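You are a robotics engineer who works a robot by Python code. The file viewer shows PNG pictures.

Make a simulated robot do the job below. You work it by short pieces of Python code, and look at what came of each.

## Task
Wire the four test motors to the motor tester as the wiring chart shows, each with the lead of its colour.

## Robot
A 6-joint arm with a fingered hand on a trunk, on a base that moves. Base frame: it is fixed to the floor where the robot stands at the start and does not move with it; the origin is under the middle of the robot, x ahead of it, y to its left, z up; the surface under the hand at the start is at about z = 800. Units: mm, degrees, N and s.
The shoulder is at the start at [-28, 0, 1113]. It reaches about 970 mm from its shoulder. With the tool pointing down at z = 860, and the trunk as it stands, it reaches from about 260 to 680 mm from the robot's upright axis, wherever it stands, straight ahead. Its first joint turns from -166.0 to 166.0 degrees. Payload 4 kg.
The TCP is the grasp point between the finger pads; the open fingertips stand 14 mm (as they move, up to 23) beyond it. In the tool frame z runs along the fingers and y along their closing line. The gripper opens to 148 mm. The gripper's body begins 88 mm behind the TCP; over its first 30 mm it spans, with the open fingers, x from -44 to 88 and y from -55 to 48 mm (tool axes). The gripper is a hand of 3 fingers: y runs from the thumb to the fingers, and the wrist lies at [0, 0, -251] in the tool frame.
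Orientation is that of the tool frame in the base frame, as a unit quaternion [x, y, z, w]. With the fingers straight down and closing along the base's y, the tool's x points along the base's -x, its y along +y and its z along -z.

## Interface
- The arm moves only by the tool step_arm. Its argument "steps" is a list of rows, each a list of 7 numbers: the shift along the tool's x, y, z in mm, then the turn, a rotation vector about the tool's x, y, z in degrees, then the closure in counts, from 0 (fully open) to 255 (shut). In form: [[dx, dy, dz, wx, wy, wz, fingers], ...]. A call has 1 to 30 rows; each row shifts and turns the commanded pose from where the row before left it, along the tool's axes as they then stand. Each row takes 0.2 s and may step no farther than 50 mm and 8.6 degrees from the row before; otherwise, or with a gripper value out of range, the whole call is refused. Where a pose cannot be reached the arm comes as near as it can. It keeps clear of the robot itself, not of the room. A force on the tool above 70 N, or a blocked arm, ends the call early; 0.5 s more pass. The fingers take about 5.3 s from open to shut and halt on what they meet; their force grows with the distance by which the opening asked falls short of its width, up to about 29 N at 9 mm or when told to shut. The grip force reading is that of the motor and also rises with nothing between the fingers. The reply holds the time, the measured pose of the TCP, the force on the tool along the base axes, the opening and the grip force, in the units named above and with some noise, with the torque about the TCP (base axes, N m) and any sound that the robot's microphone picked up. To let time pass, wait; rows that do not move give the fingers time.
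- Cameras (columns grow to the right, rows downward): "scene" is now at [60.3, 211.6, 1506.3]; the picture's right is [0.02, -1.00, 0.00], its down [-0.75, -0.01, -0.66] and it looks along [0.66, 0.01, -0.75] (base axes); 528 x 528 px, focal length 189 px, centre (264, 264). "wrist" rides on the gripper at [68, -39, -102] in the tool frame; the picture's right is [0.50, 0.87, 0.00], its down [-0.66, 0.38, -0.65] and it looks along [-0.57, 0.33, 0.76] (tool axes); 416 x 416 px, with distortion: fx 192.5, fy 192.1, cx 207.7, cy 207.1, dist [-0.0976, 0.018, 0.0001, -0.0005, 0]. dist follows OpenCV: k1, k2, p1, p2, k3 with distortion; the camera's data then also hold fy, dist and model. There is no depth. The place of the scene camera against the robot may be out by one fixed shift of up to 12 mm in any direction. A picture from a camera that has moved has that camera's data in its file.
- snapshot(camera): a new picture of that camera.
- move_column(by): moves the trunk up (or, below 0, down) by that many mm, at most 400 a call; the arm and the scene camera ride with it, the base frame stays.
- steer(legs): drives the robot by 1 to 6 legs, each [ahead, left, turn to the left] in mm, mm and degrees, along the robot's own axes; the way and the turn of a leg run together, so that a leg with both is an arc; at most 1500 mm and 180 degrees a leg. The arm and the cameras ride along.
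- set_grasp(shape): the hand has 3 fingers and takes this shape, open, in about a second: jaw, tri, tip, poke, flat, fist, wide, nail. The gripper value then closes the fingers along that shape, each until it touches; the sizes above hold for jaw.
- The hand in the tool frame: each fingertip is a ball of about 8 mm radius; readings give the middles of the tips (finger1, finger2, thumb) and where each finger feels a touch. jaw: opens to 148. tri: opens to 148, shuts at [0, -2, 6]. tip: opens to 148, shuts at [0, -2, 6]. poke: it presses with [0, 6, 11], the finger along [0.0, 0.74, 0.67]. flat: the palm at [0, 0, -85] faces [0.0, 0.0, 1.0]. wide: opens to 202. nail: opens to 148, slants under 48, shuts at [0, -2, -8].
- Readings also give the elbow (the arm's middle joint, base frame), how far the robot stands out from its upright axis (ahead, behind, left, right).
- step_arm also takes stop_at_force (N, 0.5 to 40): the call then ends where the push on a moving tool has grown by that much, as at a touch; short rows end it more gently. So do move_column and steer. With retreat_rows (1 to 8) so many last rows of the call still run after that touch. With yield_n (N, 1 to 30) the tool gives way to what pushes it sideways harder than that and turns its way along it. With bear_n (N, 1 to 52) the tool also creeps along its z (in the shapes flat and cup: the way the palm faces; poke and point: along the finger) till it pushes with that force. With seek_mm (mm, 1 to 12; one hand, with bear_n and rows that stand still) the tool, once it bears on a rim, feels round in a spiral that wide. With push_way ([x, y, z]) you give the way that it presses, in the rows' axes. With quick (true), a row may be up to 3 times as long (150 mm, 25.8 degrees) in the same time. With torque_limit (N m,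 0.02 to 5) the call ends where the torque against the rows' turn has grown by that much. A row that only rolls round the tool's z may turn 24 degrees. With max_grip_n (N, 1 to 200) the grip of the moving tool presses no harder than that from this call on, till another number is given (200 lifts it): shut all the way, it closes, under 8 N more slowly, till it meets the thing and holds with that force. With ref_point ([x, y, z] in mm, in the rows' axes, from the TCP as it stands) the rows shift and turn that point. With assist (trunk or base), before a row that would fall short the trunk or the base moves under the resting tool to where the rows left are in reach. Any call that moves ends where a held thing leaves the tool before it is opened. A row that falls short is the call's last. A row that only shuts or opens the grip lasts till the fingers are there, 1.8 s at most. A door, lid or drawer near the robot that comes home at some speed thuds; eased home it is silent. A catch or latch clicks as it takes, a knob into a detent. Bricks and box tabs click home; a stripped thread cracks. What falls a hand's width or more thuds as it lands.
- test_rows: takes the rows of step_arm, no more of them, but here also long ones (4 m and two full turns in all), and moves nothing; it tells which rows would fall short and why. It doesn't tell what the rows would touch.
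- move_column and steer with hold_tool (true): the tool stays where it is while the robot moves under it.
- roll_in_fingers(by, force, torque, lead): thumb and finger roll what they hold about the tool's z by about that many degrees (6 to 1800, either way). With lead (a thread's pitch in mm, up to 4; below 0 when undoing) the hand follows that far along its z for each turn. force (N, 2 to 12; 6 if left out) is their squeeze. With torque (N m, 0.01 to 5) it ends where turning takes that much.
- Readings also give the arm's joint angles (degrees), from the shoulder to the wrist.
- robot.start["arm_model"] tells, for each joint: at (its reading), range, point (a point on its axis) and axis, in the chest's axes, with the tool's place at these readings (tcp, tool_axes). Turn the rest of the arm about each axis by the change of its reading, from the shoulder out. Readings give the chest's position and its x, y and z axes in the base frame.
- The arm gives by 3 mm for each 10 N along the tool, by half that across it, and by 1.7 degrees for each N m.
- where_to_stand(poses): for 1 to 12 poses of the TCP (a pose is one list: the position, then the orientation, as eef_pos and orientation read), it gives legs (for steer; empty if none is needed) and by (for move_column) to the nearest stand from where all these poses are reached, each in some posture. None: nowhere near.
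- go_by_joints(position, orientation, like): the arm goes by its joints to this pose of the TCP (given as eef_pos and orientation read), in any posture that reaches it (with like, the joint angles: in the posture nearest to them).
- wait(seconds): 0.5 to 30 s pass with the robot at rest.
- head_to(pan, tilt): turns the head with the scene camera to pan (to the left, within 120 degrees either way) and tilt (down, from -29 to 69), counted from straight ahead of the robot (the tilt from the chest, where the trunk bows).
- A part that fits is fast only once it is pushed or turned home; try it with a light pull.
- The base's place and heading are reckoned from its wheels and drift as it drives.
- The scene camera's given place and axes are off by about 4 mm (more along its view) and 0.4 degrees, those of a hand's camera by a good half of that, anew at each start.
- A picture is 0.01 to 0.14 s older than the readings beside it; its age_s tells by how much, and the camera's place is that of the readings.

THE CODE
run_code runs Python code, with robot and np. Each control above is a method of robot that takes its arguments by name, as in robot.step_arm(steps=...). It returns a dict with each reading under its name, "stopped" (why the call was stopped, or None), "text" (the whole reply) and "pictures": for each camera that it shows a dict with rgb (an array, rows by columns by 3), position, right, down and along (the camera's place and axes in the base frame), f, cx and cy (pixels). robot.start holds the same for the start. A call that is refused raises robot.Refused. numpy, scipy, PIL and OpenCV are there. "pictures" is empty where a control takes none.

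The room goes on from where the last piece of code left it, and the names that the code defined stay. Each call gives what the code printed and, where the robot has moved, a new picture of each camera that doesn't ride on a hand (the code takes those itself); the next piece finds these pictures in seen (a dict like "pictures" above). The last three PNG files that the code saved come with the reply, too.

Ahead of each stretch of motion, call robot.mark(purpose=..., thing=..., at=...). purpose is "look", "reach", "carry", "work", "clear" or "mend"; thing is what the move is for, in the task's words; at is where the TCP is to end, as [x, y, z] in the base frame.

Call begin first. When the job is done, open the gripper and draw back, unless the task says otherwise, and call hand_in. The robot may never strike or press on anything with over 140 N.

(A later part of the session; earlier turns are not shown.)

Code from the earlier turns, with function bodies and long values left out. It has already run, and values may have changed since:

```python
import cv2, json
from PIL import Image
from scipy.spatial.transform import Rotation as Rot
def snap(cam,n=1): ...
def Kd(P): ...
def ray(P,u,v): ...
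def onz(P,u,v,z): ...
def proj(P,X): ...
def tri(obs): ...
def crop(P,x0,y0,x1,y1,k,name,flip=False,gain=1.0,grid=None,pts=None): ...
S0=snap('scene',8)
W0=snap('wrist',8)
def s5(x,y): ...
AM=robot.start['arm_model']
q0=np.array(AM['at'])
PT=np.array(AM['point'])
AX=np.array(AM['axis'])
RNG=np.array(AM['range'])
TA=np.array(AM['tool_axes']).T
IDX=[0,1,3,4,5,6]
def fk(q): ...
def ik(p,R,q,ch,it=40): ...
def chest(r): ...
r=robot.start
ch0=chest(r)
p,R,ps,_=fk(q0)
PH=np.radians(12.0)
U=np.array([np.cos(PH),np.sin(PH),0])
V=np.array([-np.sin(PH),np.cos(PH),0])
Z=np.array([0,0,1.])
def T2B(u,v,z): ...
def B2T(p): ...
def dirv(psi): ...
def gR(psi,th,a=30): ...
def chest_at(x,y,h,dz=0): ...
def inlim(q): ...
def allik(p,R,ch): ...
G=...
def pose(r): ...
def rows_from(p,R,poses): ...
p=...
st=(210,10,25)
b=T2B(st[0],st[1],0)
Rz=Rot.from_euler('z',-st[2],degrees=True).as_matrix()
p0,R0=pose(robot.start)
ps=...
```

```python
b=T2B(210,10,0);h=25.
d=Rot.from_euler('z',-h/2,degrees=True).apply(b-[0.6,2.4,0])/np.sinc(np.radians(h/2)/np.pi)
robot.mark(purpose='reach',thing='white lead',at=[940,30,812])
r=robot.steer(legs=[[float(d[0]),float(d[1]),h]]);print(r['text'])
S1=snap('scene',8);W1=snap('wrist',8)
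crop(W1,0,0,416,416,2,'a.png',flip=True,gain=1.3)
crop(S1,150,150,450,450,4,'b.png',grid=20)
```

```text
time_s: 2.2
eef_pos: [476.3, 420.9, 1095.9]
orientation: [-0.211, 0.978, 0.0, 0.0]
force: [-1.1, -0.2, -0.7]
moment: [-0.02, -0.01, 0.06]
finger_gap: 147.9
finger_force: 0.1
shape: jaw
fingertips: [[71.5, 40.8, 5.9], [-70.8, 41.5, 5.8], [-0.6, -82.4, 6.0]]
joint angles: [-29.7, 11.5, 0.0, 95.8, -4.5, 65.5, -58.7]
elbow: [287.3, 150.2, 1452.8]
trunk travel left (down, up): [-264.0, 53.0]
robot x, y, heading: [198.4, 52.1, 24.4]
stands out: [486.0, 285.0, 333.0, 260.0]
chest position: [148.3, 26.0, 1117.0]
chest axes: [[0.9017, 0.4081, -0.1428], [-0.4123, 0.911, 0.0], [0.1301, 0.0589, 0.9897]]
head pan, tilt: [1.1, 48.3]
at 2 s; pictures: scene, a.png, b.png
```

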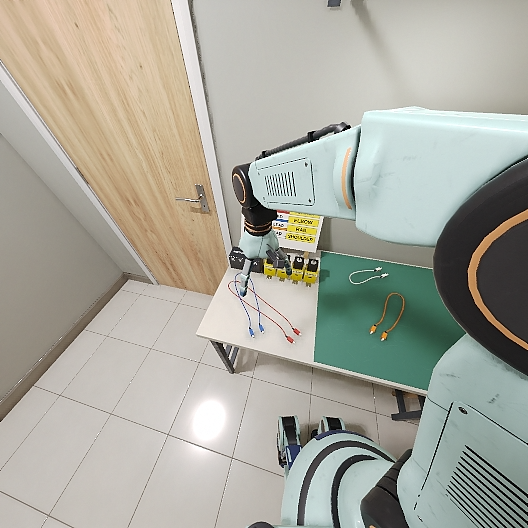

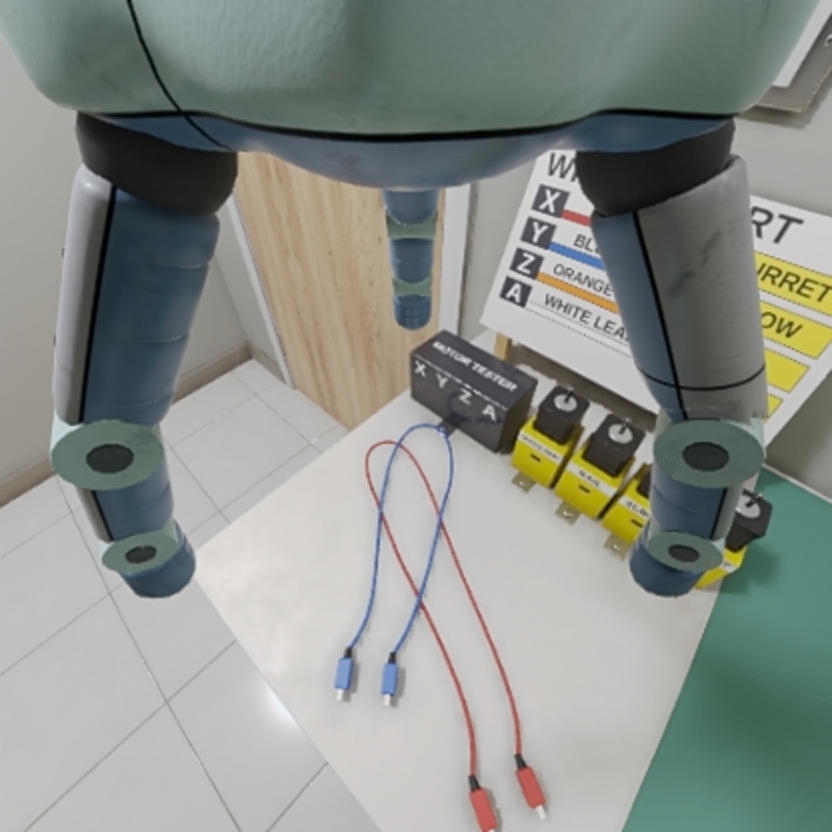

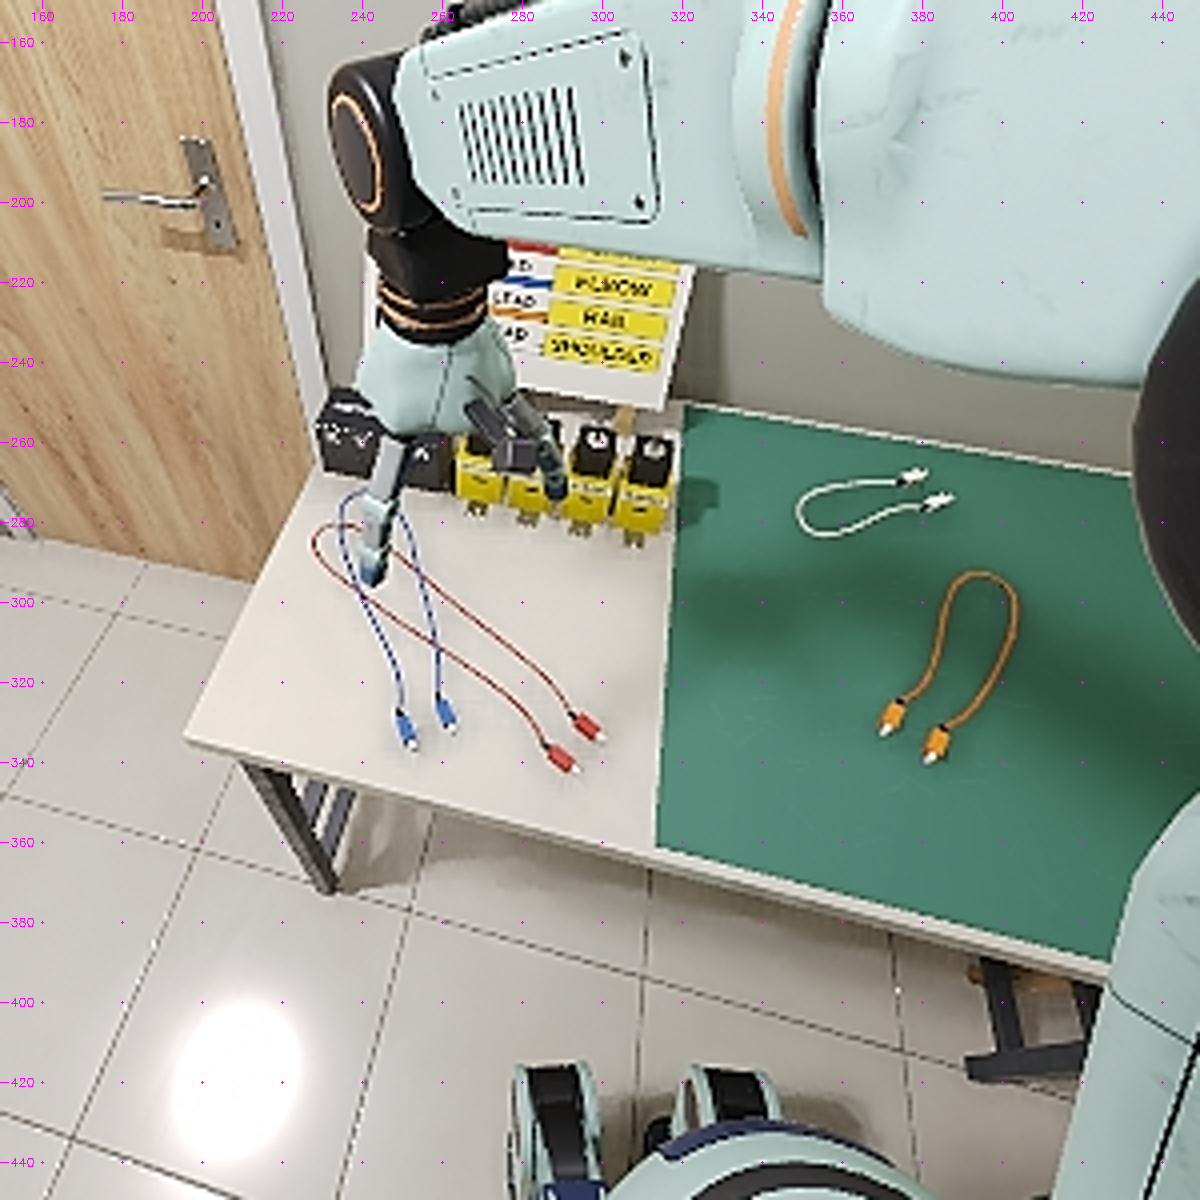

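```python
crop(W1,210,56,256,98,22,'a.png',flip=True,gain=1.2,grid=5)
crop(W1,85,130,220,260,8,'b.png',flip=True,gain=1.6,grid=10)
crop(S1,340,255,420,345,11,'c.png',grid=10)
print({k:v for k,v in W1.items() if k!='rgb'})
x=robot.snapshot(camera='wrist');print(x.keys())
for i in range(4):
    P=robot.snapshot(camera='wrist')['pictures']['wrist'];print(P['position'].tolist(),P['along'].tolist())
```

```text
{'position': array([ 430.2,  357. , 1196.3]), 'right': array([-0.8,  0.6, -0. ]), 'down': array([0.4, 0.6, 0.7]), 'along': array([ 0.4,  0.5, -0.8]), 'f': 192.5, 'cx': 207.7, 'cy': 207.1, 'fy': 192.1, 'dist': array([-0.1,  0. ,  0. , -0. ,  0. ]), 'model': 'radial', 'age_s': 0.102}
dict_keys(['stopped', 'text', 'taken', 'pictures'])
[430.2, 357.0, 1196.3] [0.3827, 0.5304, -0.7565]
[430.2, 357.0, 1196.3] [0.3827, 0.5304, -0.7565]
[430.2, 357.0, 1196.3] [0.3827, 0.5304, -0.7565]
[430.2, 357.0, 1196.3] [0.3827, 0.5304, -0.7565]
at 2 s; pictures: a.png, b.png, c.png
```

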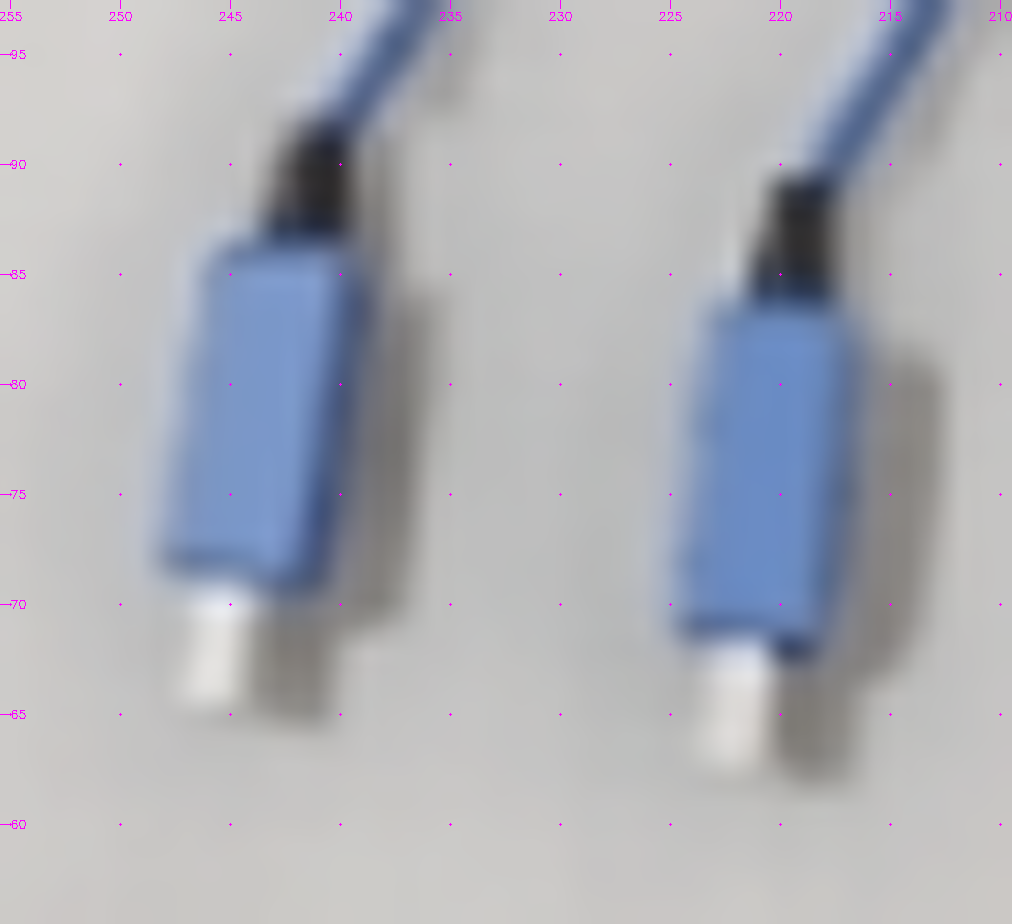

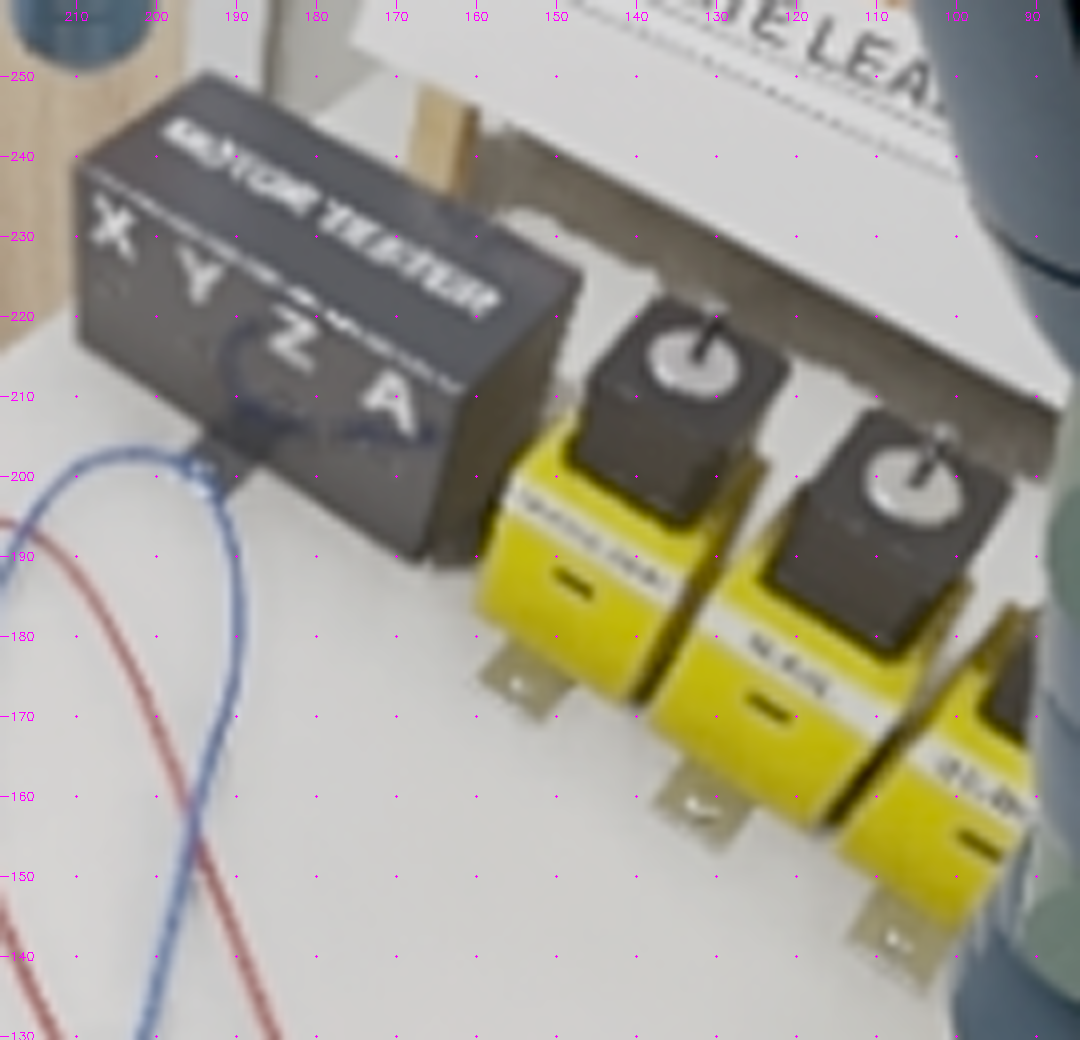

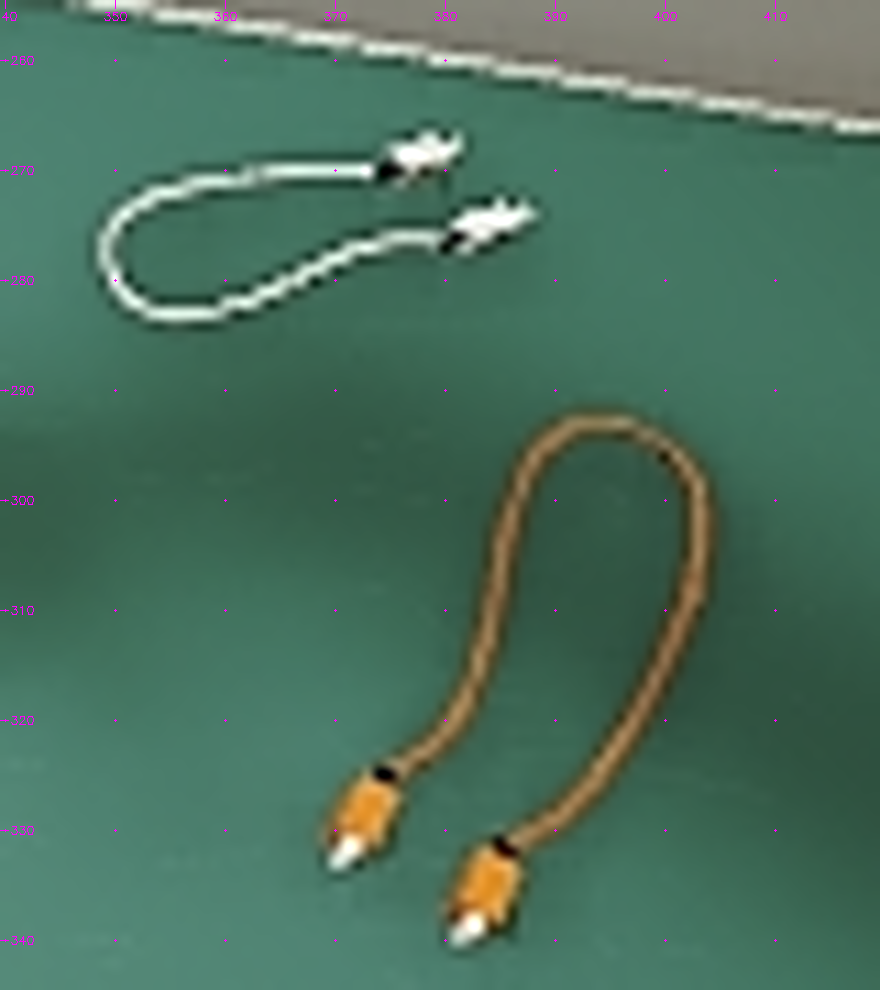

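```python
def f22(x,y): return (256-.5-(x+.5)/22, 98-.5-(y+.5)/22)
for nm,pts in {'bL':dict(rl=(207,243),rr=(352,247),fl=(162,548),fr=(297,565),frb=(322,598),tipl=(178,708),tipr=(240,712),rel=(325,122)),
 'bR':dict(rl=(708,300),rr=(845,305),fl=(675,618),fr=(808,630),frb=(820,660),tipl=(697,768),tipr=(762,772),rel=(803,175))}.items():
    Q={k:onz(W1,*f22(*v),805 if k[:3] not in('tip','rel','frb') else (800 if k!='frb' else 795)) for k,v in pts.items()}
    d=dirv(-131);n=np.cross(Z,d);o=Q['rl'];print(nm,o,{k:(round((v-o)@d,1),round((v-o)@n,1)) for k,v in Q.items()})
print('bL',tri([(W0,289.3,152.5),(W1,243.8,79)]),'bR',tri([(W0,271,158.3),(W1,221,76.2)]))
for k,(a,b) in {'SH':((236.3,242.8),(147.8,186.6)),'RAIL':((216.8,238.8),(123.3,171)),'EL':((196.3,234.5),(97.3,153.8)),'TL':((295.3,265.8),(210,239)),'TR':((252.7,257.7),(161.7,210.5)),'BL':((288,244.5),(209.8,216.5)),'BR':((249.5,236.5),(166.8,189))}.items():
    X,e=tri([(W0,*a),(W1,*b)]);print(k,X,B2T(X),e)
for k,(a,b) in {'w1':((374.6,270),(381.6,267.7)),'w2':((380.8,276.4),(388,273.8)),'o1':((374.5,324.8),(370,333)),'o2':((385.5,331.5),(381,340))}.items():
    A=onz(S1,*a,803);B=onz(S1,*b,803);print(k,A,B,np.degrees(np.arctan2(*(B-A)[[1,0]])),np.linalg.norm(B-A))
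print(tri([(S0,296.2,233.2),(S1,374.6,270)]),tri([(S0,314.8,274),(S1,385.5,331.5)]))
print('back edge',B2T(onz(S1,380,260,800)))
```

```text
bL [405.2 439.  805. ] {'rl': (np.float64(0.0), np.float64(0.0)), 'rr': (np.float64(-1.0), np.float64(11.8)), 'fl': (np.float64(22.0), np.float64(0.8)), 'fr': (np.float64(22.0), np.float64(11.6)), 'frb': (np.float64(23.5), np.float64(12.5)), 'tipl': (np.float64(32.5), np.float64(3.4)), 'tipr': (np.float64(32.3), np.float64(8.3)), 'rel': (np.float64(-10.8), np.float64(7.1))}
bR [436.5 412.2 805. ] {'rl': (np.float64(0.0), np.float64(0.0)), 'rr': (np.float64(-0.7), np.float64(11.0)), 'fl': (np.float64(22.6), np.float64(0.5)), 'fr': (np.float64(22.4), np.float64(10.9)), 'frb': (np.float64(23.8), np.float64(11.6)), 'tipl': (np.float64(32.4), np.float64(3.2)), 'tipr': (np.float64(32.1), np.float64(8.3)), 'rel': (np.float64(-10.7), np.float64(6.2))}
bL (array([401.7, 426.3, 809.3]), [array([-0.7,  0.3]), array([ 0.8, -0.1])]) bR (array([432.2, 399.4, 812.4]), [array([-0.4,  0.2]), array([ 0.6, -0.1])])
SH [679.4 477.1 844.3] [763.8 325.4 844.3] [array([-0.5,  0.5]), array([ 0.9, -0.3])]
RAIL [691.3 417.7 845.4] [763.  264.8 845.4] [array([-0.5,  0.5]), array([ 1. , -0.4])]
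EL [703.9 359.3 844.7] [763.2 205.1 844.7] [array([-0.4,  0.4]), array([ 0.7, -0.3])]
TL [641.4 663.9 886.4] [765.4 516.  886.4] [array([-0.7,  0.4]), array([ 0.9, -0.2])]
TR [675.5 527.1 881.4] [770.4 375.1 881.4] [array([-0.6,  0.5]), array([ 0.9, -0.4])]
BL [639.3 662.3 807.6] [763.  514.9 807.6] [array([-0.9,  0.4]), array([ 1.1, -0.3])]
BR [668.1 521.5 811.4] [761.9 371.2 811.4] [array([-1. ,  0.8]), array([ 1.5, -0.5])]
w1 [928.6  35.5 803. ] [959.1   5.6 803. ] -44.42462727396704 42.62292326529092
w2 [899.2   6.  803. ] [930.8 -24.  803. ] -43.529708299776885 43.66778738021705
o1 [632.5  14.3 803. ] [590.9  27.1 803. ] 162.9319149214618 43.54415517211554
o2 [622.2 -25.3 803. ] [580.6 -11.8 803. ] 161.93275881779445 43.690055056326095
(array([896.1,  46.2, 831.7]), [array([ 0.2, -0.2]), array([-0.3,  0.1])]) (array([594.3,  -6.8, 844.8]), [array([ 0.2, -0.2]), array([-0.3,  0.1])])
back edge [ 995.7 -196.6  800. ]
at 2 s; pictures: none, as the robot has not moved
```

```python
from scipy.interpolate import PchipInterpolator, CubicSpline
cur=r; grip=0; LOG=[]
def brief(r):
    p,R=pose(r);psi,th,ro=angs(R)
    print('t',r['time_s'],'T',B2T(p),'psi/th/roll %.1f %.1f %.1f'%(psi,th,ro),'F',B2T(r['force']),'M',r['moment'],'gap',r['finger_gap'],r['finger_force'],'stop',r['stopped'])
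def angs(R):
    x=R[:,0];psi=np.degrees(np.arctan2(x[1],x[0]))+90;d=dirv(psi)
    return (psi+180)%360-180,np.degrees(np.arctan2(R[:,2]@d,-R[2,2])),np.degrees(np.arcsin(x[2]))
def go(rows,**kw):
    global cur,grip
    r=robot.step_arm(steps=rows,**kw);cur=r;grip=rows[-1][6];LOG.append(r);brief(r);return r
def GR(psi,th): return gR(psi,th,-90)
def plan(wps,n=None,vmax=40,wmax=7.5,g=None,ease=True):
    # wps: (tcp position, psi, th); smooth path from the present pose
    p,R=pose(cur);psi,th,ro=angs(R)
    psi+=360*round((wps[0][1]-psi)/360)
    X=np.array([[*p,psi,th]]+[[*w[0],w[1],w[2]] for w in wps],float)
    cost=lambda D:np.maximum(np.linalg.norm(D[:,:3],axis=1)/vmax,np.linalg.norm(D[:,3:],axis=1)/wmax)
    s=np.r_[0,np.cumsum(cost(np.diff(X,axis=0))+1e-6)]
    Y=PchipInterpolator(s,X)(np.linspace(0,s[-1],400));ss=np.r_[0,np.cumsum(cost(np.diff(Y,axis=0))+1e-9)]
    if n is None: n=int(np.ceil(ss[-1]))+(2 if ease else 0)
    wv=np.ones(n)
    if ease and n>=4: wv[[0,-1]]=.35;wv[[1,-2]]=.7
    t=np.cumsum(wv)/wv.sum()*ss[-1]
    Yt=np.stack([np.interp(t,ss,Y[:,i]) for i in range(5)],1)
    return [(y[:3],GR(y[3],y[4]),grip if g is None else g) for y in Yt]
def check(ps):
    q=np.array(cur['joint angles'],float);ch=chest(cur);Q=[]
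    for p,R,g in ps:
        q,e=ik(p,R,q,ch);Q.append(q[IDX])
        if e>3e-3 or not inlim(q): print('BAD',p,q,e)
    Q=np.array(Q);print('n',len(ps),'qmin',Q.min(0),'qmax',Q.max(0),'maxstep',np.abs(np.diff(Q,axis=0)).max(0) if len(Q)>1 else 0)
def run(ps,**kw):
    while ps:
        r=go(rows_from(*pose(cur),ps[:30]),**kw);ps=ps[30:]
        if r['stopped']: break
    return r
WS=[]
def wsnap(n=6):
    P=snap('wrist',n);P['r']=cur;WS.append(P);return P
w1=np.array([942,22,805.]);d=dirv(-44)
ps=plan([(np.array([680,215,1030.]),-55,25),(w1-55*d+100*Z,-44,52)],n=21,g=205)
check(ps);print(robot.test_rows(steps=rows_from(*pose(cur),ps))['text'])
robot.mark(purpose='reach',thing='white lead',at=[940,24,812])
r=run(ps);print(r['text'])
Wa=wsnap();Sa=snap('scene',6)
crop(Wa,0,0,416,416,2,'a.png',flip=True,grid=20)
crop(Sa,300,200,420,310,8,'b.png',grid=10)
```

```text
n 21 qmin [-28.7  11.5  77.7 -76.9  43.  -76.4] qmax [  9.1  49.8  97.8  -5.1  66.2 -59.7] maxstep [2.6 3.9 3.2 5.3 2.  2.7]
every row is in reach
fingertips at the last pose, as now bent (base frame): [[838.0, 24.0, 869.0], [937.0, 126.0, 869.0], [942.0, 22.0, 966.0]]
t 6.8 T [ 896.1 -127.1  903.8] psi/th/roll -44.2 52.2 -0.1 F [ 0.1 -1.  -0.6] M [-0.03, -0.03, -0.01] gap 29.1 0.1 stop None
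time_s: 6.8
eef_pos: [902.9, 62.0, 903.8]
orientation: [-0.349, 0.828, -0.405, 0.172]
force: [0.3, -1.0, -0.6]
moment: [-0.03, -0.03, -0.01]
finger_gap: 29.1
finger_force: 0.1
shape: jaw
fingertips: [[20.0, 10.6, 4.9], [-18.2, 10.6, 5.2], [-0.3, -21.4, 6.2]]
joint angles: [9.0, 49.8, 0.0, 77.7, -77.0, 43.0, -60.4]
elbow: [497.8, 130.0, 1280.8]
joints allow a turn about the tool's z of: [230.0, -110.0]
trunk travel left (down, up): [-264.0, 53.0]
robot x, y, heading: [198.6, 52.2, 24.5]
stands out: [685.0, 285.0, 333.0, 309.0]
chest position: [148.8, 26.3, 1118.0]
chest axes: [[0.9016, 0.4082, -0.1432], [-0.4125, 0.911, 0.0], [0.1304, 0.0591, 0.9897]]
head pan, tilt: [1.1, 48.3]
at 7 s; pictures: scene, a.png, b.png
```

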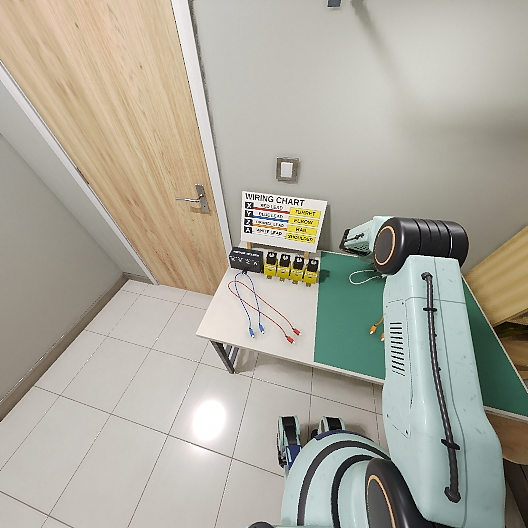

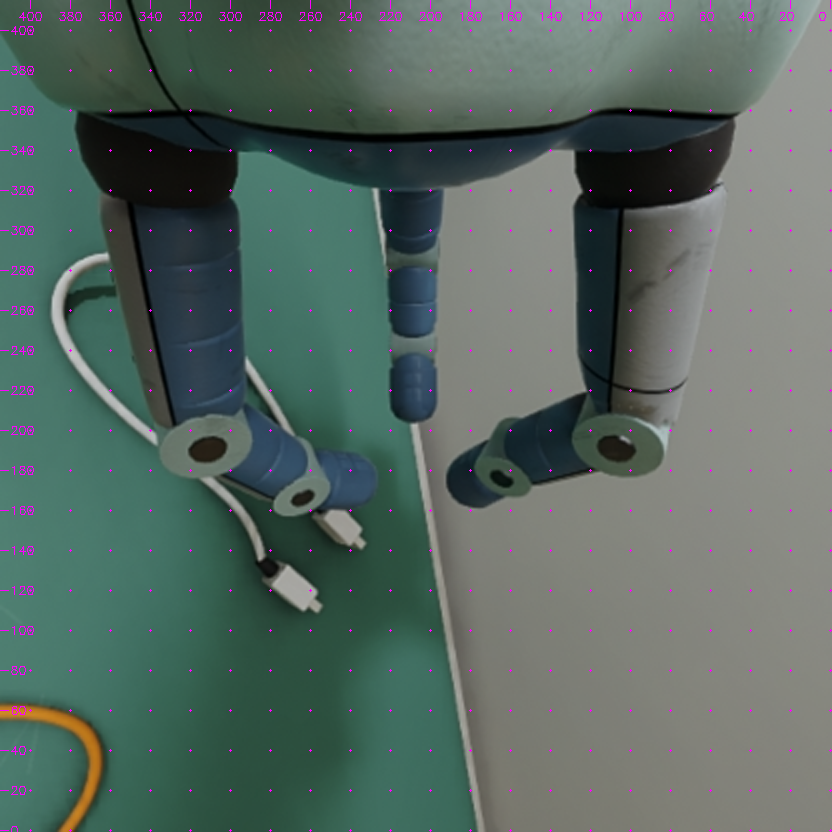

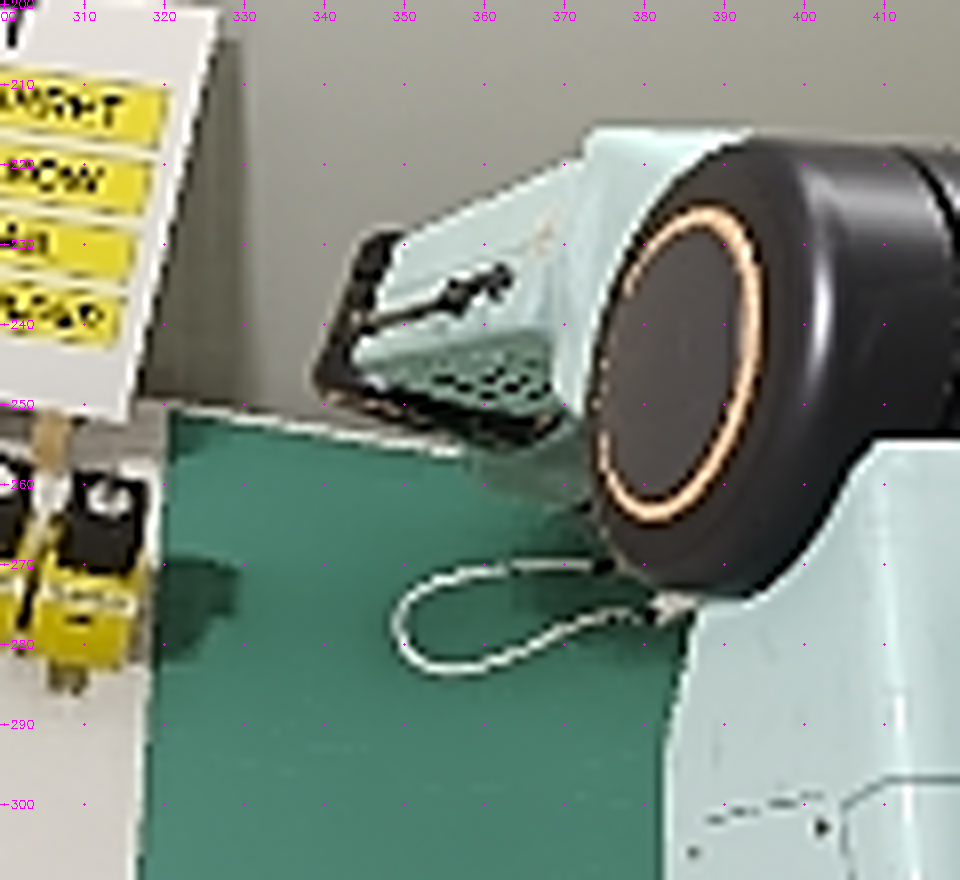

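```python
def toolcam(P):
    p,R=pose(P['r']);Q=dict(P);Q['position']=R.T@(P['position']-p)
    for k in('right','down','along'):Q[k]=R.T@P[k]
    return Q
def onplane(P,u,v,n,c):
    r=ray(P,u,v);return P['position']+r*(c-P['position']@n)/(r@n)
Tc=toolcam(Wa);print(Tc['position'],[Tc[k].tolist() for k in('right','down','along')])
print(proj(Tc,cur['fingertips']))
f2=lambda x,y:(415.5-(x+.5)/2,415.5-(y+.5)/2)
for nm,az,sg,pts in [('f1',30,-1,{'pip':((207,449),9.5),'dip':((302,497),8.5),'tip':((350,479),0),'base':((170,205),0)}),('th',-90,1,{'pip':((618,447),9.5),'dip':((501,478),8.5),'tip':((475,479),0),'base':((648,205),0)})]:
    e=dirv(az);n=sg*np.cross(Z,e)
    for k,(px,off) in pts.items():
        X=onplane(Tc,*f2(*px),n,off);print(nm,k,round(X@e,1),round(X[2],1))
crop(Wa,222,100,302,180,12,'a.png',flip=True,grid=10,gain=1.3)
crop(Wa,130,140,300,260,6,'b.png',flip=True,grid=10,gain=1.5,pts=proj(Tc,cur['fingertips']))
crop(Sa,222,235,332,295,10,'c.png',grid=10,gain=1.3)
```

```text
[  69.6  -40.5 -101.3] [[0.5007751570938488, 0.8654755461071694, -0.002209327528436753], [-0.6544597092490063, 0.3771459137617208, -0.6553297404380046], [-0.5664494514452634, 0.3296264061522848, 0.7552980811073793]]
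[[237.  179.8]
 [207.7 216.2]
 [179.4 180.7]]
f1 pip 54.6 -39.2
f1 dip 41.4 -6.4
f1 tip 25.1 9.0
f1 base 42.3 -81.5
th pip 53.5 -39.2
th dip 32.6 -9.4
th tip 23.3 10.5
th base 40.9 -80.9
at 7 s; pictures: a.png, b.png, c.png
```

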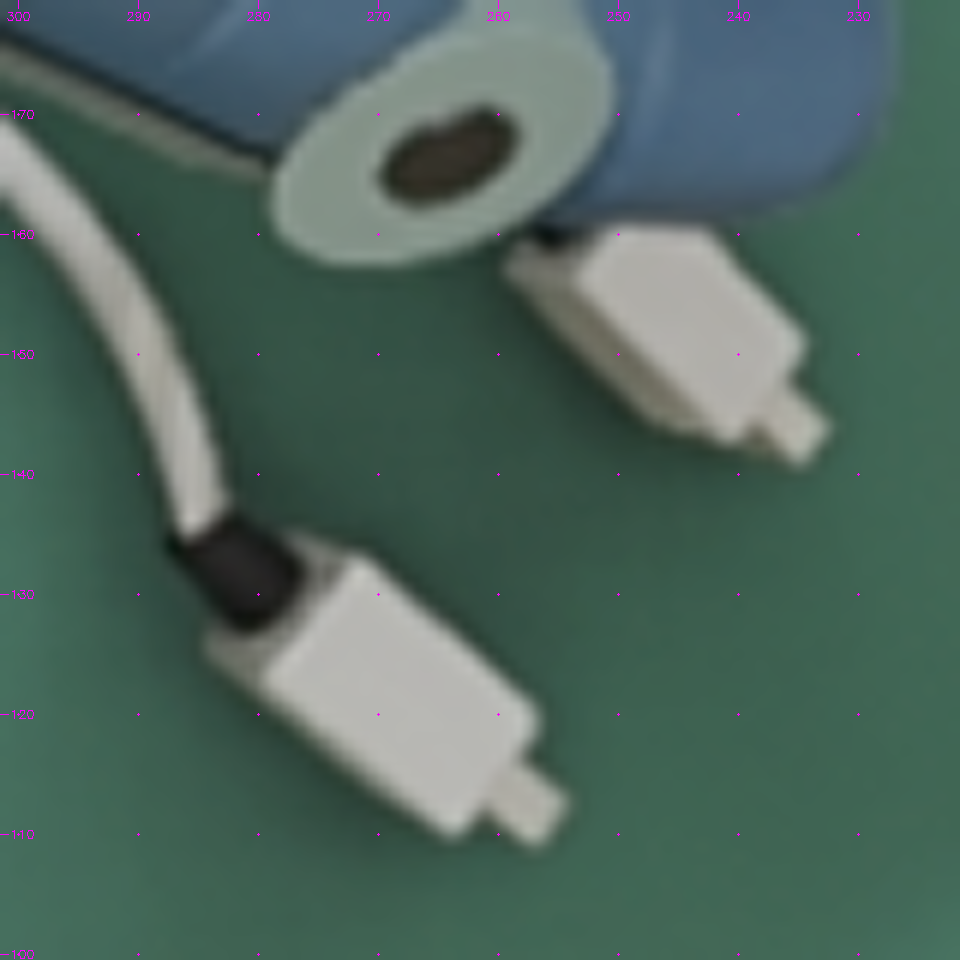

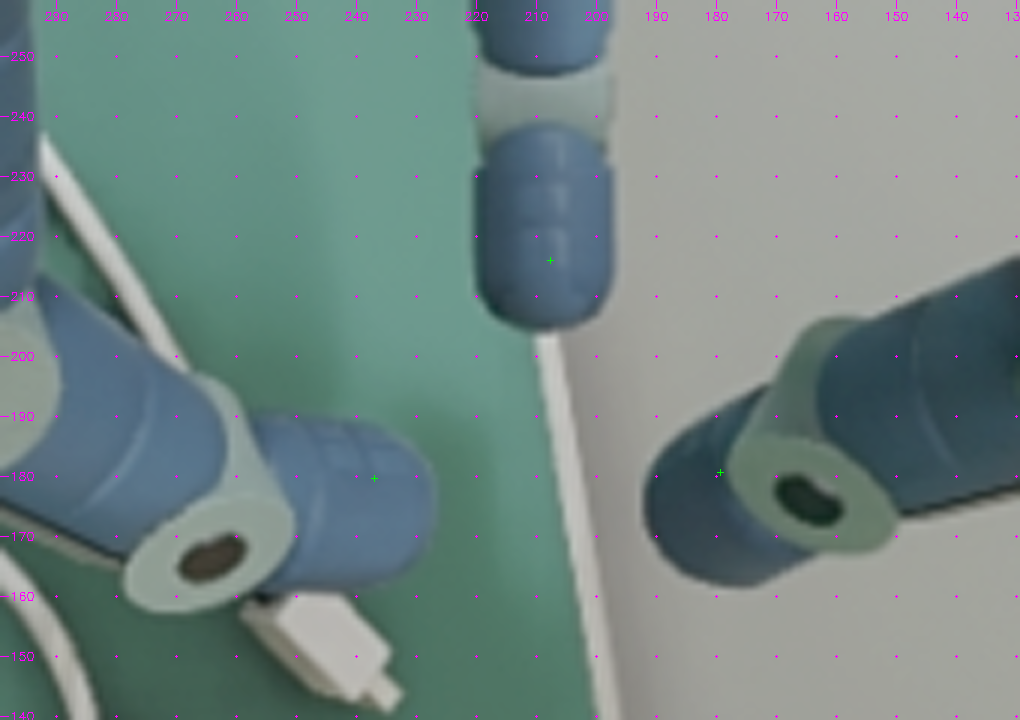

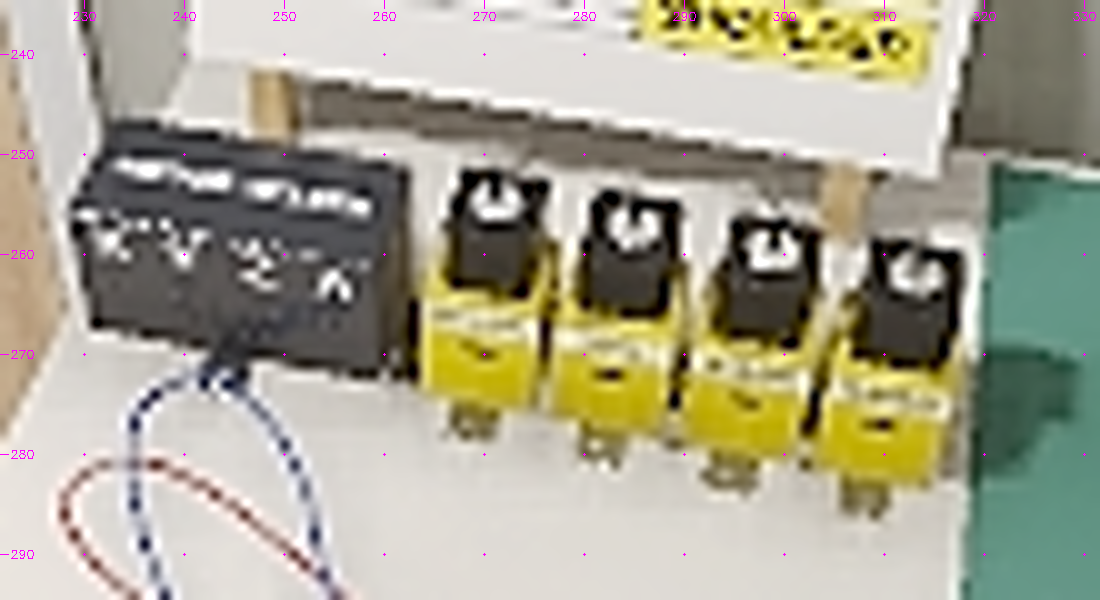

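```python
from scipy.optimize import least_squares
def unf(x1,y1,k): return lambda x,y:(x1-.5-(x+.5)/k,y1-.5-(y+.5)/k)
def plugpts(D):
    L,w,h,tl,tw,tt=D
    return {'tRL':(0,w/2,h),'tRR':(0,-w/2,h),'tFL':(L,w/2,h),'tFR':(L,-w/2,h),'bRL':(0,w/2,0),'bRR':(0,-w/2,0),'bFL':(L,w/2,0),'bFR':(L,-w/2,0),
            'mL':(L+tl,tw/2,h/2+tt/2),'mR':(L+tl,-tw/2,h/2+tt/2)}
def place(x,y,z,psi,q): d=dirv(psi);return np.array([x,y,z])+q[0]*d+q[1]*np.cross(Z,d)+q[2]*Z
g=unf(302,180,12)
o2={'tRL':(358,550),'tRR':(262,685),'tFR':(455,843),'tFL':(545,717),'bRR':(203,648),'bRL':(290,527),'mL':(571,800),'mR':(537,851)}
o1={'tRR':(575,280),'tFR':(735,448),'tFL':(810,345),'bRR':(500,265),'bFR':(655,425),'mL':(833,428),'mR':(800,469)}
oa1={k:g(*v) for k,v in o1.items()};oa2={k:g(*v) for k,v in o2.items()}
for zt in(790,800):
    def res(x):
        M=plugpts([*x[6:],3]);e=[]
        for o,c in((oa1,x[:3]),(oa2,x[3:6])):
            for k,v in o.items(): e+=list(proj(Wa,place(c[0],c[1],zt,c[2],M[k]))[0]-v)
        return e
    s=least_squares(res,[935,30,-44,905,0,-44,23,13,9,9,6]);print(zt,s.x,np.abs(s.fun).max())
print(tri([(S1,384,274.6),(Wa,*g(405,698))]),tri([(S1,378,268.3),(Wa,*g(690,312))]))
```

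```text
790 [929.9  27.2 -43.8 900.1  -3.7 -43.6  25.1  12.8  14.   11.4   5.3] 0.591448396947726
800 [924.4  28.3 -43.9 896.   -1.1 -43.6  23.9  12.2  13.3  10.8   5.1] 0.5852882926135976
(array([902.1,  -4.5, 817.8]), [array([0.8, 0.2]), array([0. , 3.3])]) (array([931.9,  23.1, 815.7]), [array([0.6, 0.4]), array([-1. ,  2.6])])
at 7 s; pictures: none, as the robot has not moved
```

```python
Wa=wsnap(24)
crop(Wa,228,134,264,166,28,'a.png',flip=True,gain=1.2)
crop(Wa,250,104,292,142,24,'b.png',flip=True,gain=1.2)
def rectify(P,org,ex,ey,w,h,k,name=None,lo=None,hi=None):
    xs,ys=np.meshgrid(np.arange(int(w*k))/k,np.arange(int(h*k))/k)
    X=org+xs.reshape(-1,1)*ex+ys.reshape(-1,1)*ey
    uv=proj(P,X).reshape(*xs.shape,2).astype(np.float32)
    a=cv2.remap(P['rgb'],uv[...,0],uv[...,1],cv2.INTER_CUBIC)
    if lo is not None: a=np.clip((a.astype(float)-lo)/(hi-lo)*255,0,255).astype(np.uint8)
    if name: Image.fromarray(a).save(name)
    return a
A=[rectify(P,T2B(772,540,900),-V,-Z,440,110,2.6,lo=lo,hi=hi) for P,lo,hi in((W0,0,255),(W1,0,255),(W0,30,90),(W1,30,90))]
Image.fromarray(np.vstack(A)).save('c.png')
```

```text
at 7 s; pictures: a.png, b.png, c.png
```

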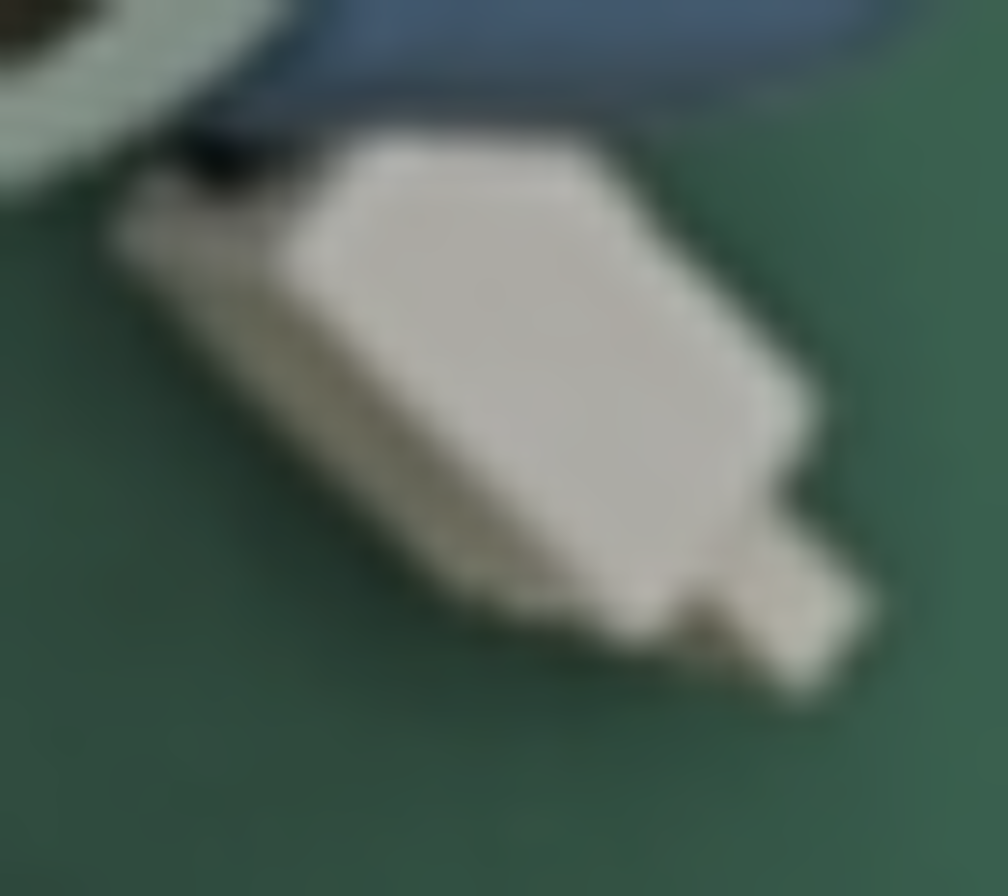

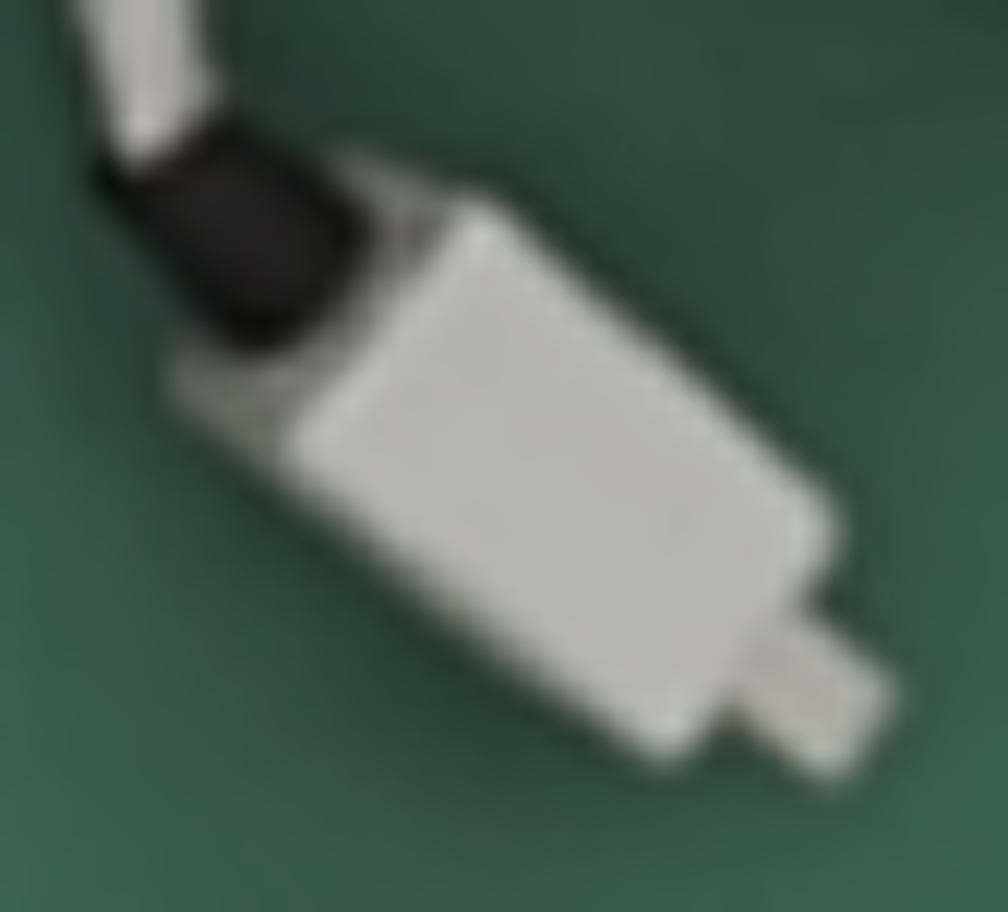

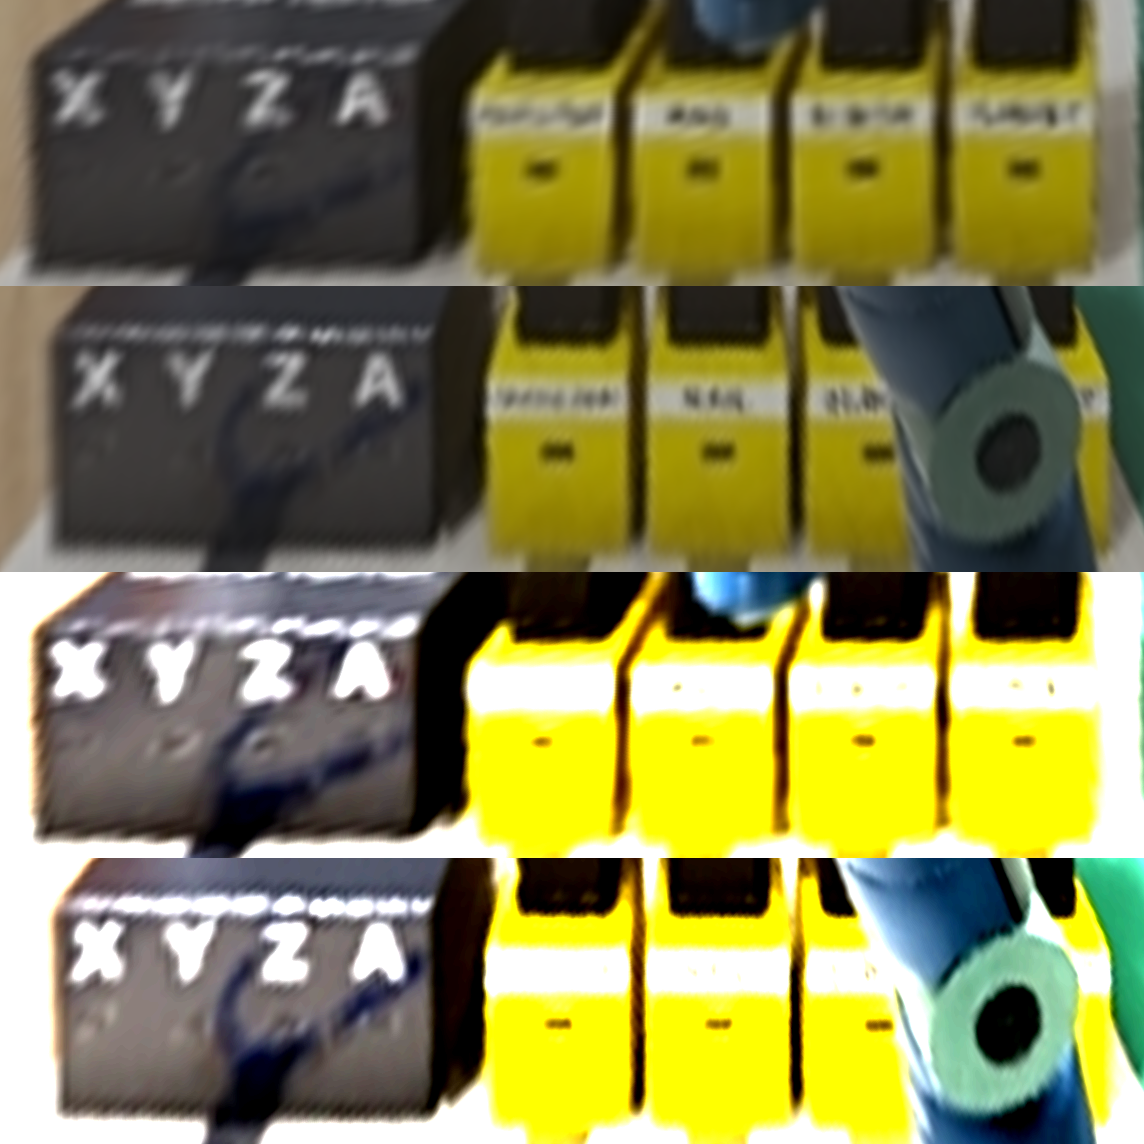

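```python
np.set_printoptions(precision=2,suppress=True,linewidth=170)
for i in range(3):
    r=robot.wait(seconds=0.5);P=robot.snapshot(camera='wrist')['pictures']['wrist']
    print(r['eef_pos'],r['orientation'],r['force'],r['fingertips'],P['position'],P['along'].tolist())
cur=r
W0['r']=robot.start;W1['r']={'eef_pos':[476.3,420.9,1095.9],'orientation':[-0.211,0.978,0,0]}
for P in(W0,W1,Wa):
    T=toolcam(P);print(T['position'],[T[k].round(4).tolist() for k in('right','down','along')])
T0=toolcam(W0);T0['position']=np.array([68,-39.3,-102]);uv=proj(T0,robot.start['fingertips']);print(uv)
ims=[]
for i,(u,v) in enumerate(uv):
    u,v=int(u),int(v);crop(W1 if i<2 else W0,u-30,v-30,u+30,v+30,6,'t.png',flip=True,grid=10,gain=1.4,pts=uv);ims.append(np.array(Image.open('t.png')))
uv=proj(T0,cur['fingertips']);ims2=[]
for i,(u,v) in enumerate(uv):
    u,v=int(u),int(v);crop(Wa,u-30,v-30,u+30,v+30,6,'t.png',flip=True,grid=10,gain=1.4,pts=uv);ims2.append(np.array(Image.open('t.png')))
import os;os.remove('t.png')
Image.fromarray(np.vstack([np.hstack(ims),np.hstack(ims2)])).save('a.png')
```

```text
[902.7, 62.2, 903.9] [-0.351, 0.827, -0.403, 0.172] [-0.2, 0.4, -0.7] [[20.0, 10.6, 4.9], [-18.2, 10.6, 5.2], [-0.3, -21.4, 6.2]] [814.5  50.6 997.7] [0.6793, 0.1324, -0.7219]
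[902.6, 62.1, 903.9] [-0.35, 0.827, -0.404, 0.173] [-0.3, -0.2, 0.0] [[20.0, 10.6, 4.9], [-18.2, 10.6, 5.2], [-0.3, -21.4, 6.2]] [814.4  50.6 997.7] [0.6793, 0.1323, -0.7219]
[902.6, 62.2, 903.8] [-0.35, 0.827, -0.404, 0.173] [-0.1, 0.7, -0.3] [[20.0, 10.6, 4.9], [-18.2, 10.6, 5.2], [-0.3, -21.4, 6.2]] [814.4  50.6 997.7] [0.6793, 0.1323, -0.7219]
[  67.8   -40.2  -100.18] [[0.4998, 0.8661, 0.0025], [-0.6548, 0.3798, -0.6534], [-0.5669, 0.3249, 0.757]]
[  68.35  -39.21 -100.4 ] [[0.4992, 0.8665, 0.0016], [-0.6549, 0.3785, -0.6541], [-0.5673, 0.3254, 0.7565]]
[  69.56  -40.46 -101.26] [[0.5008, 0.8655, -0.0022], [-0.6545, 0.3771, -0.6553], [-0.5664, 0.3296, 0.7553]]
[[330.62 134.28]
 [208.6  259.38]
 [ 85.52 135.33]]
at 8 s; pictures: scene, a.png
```

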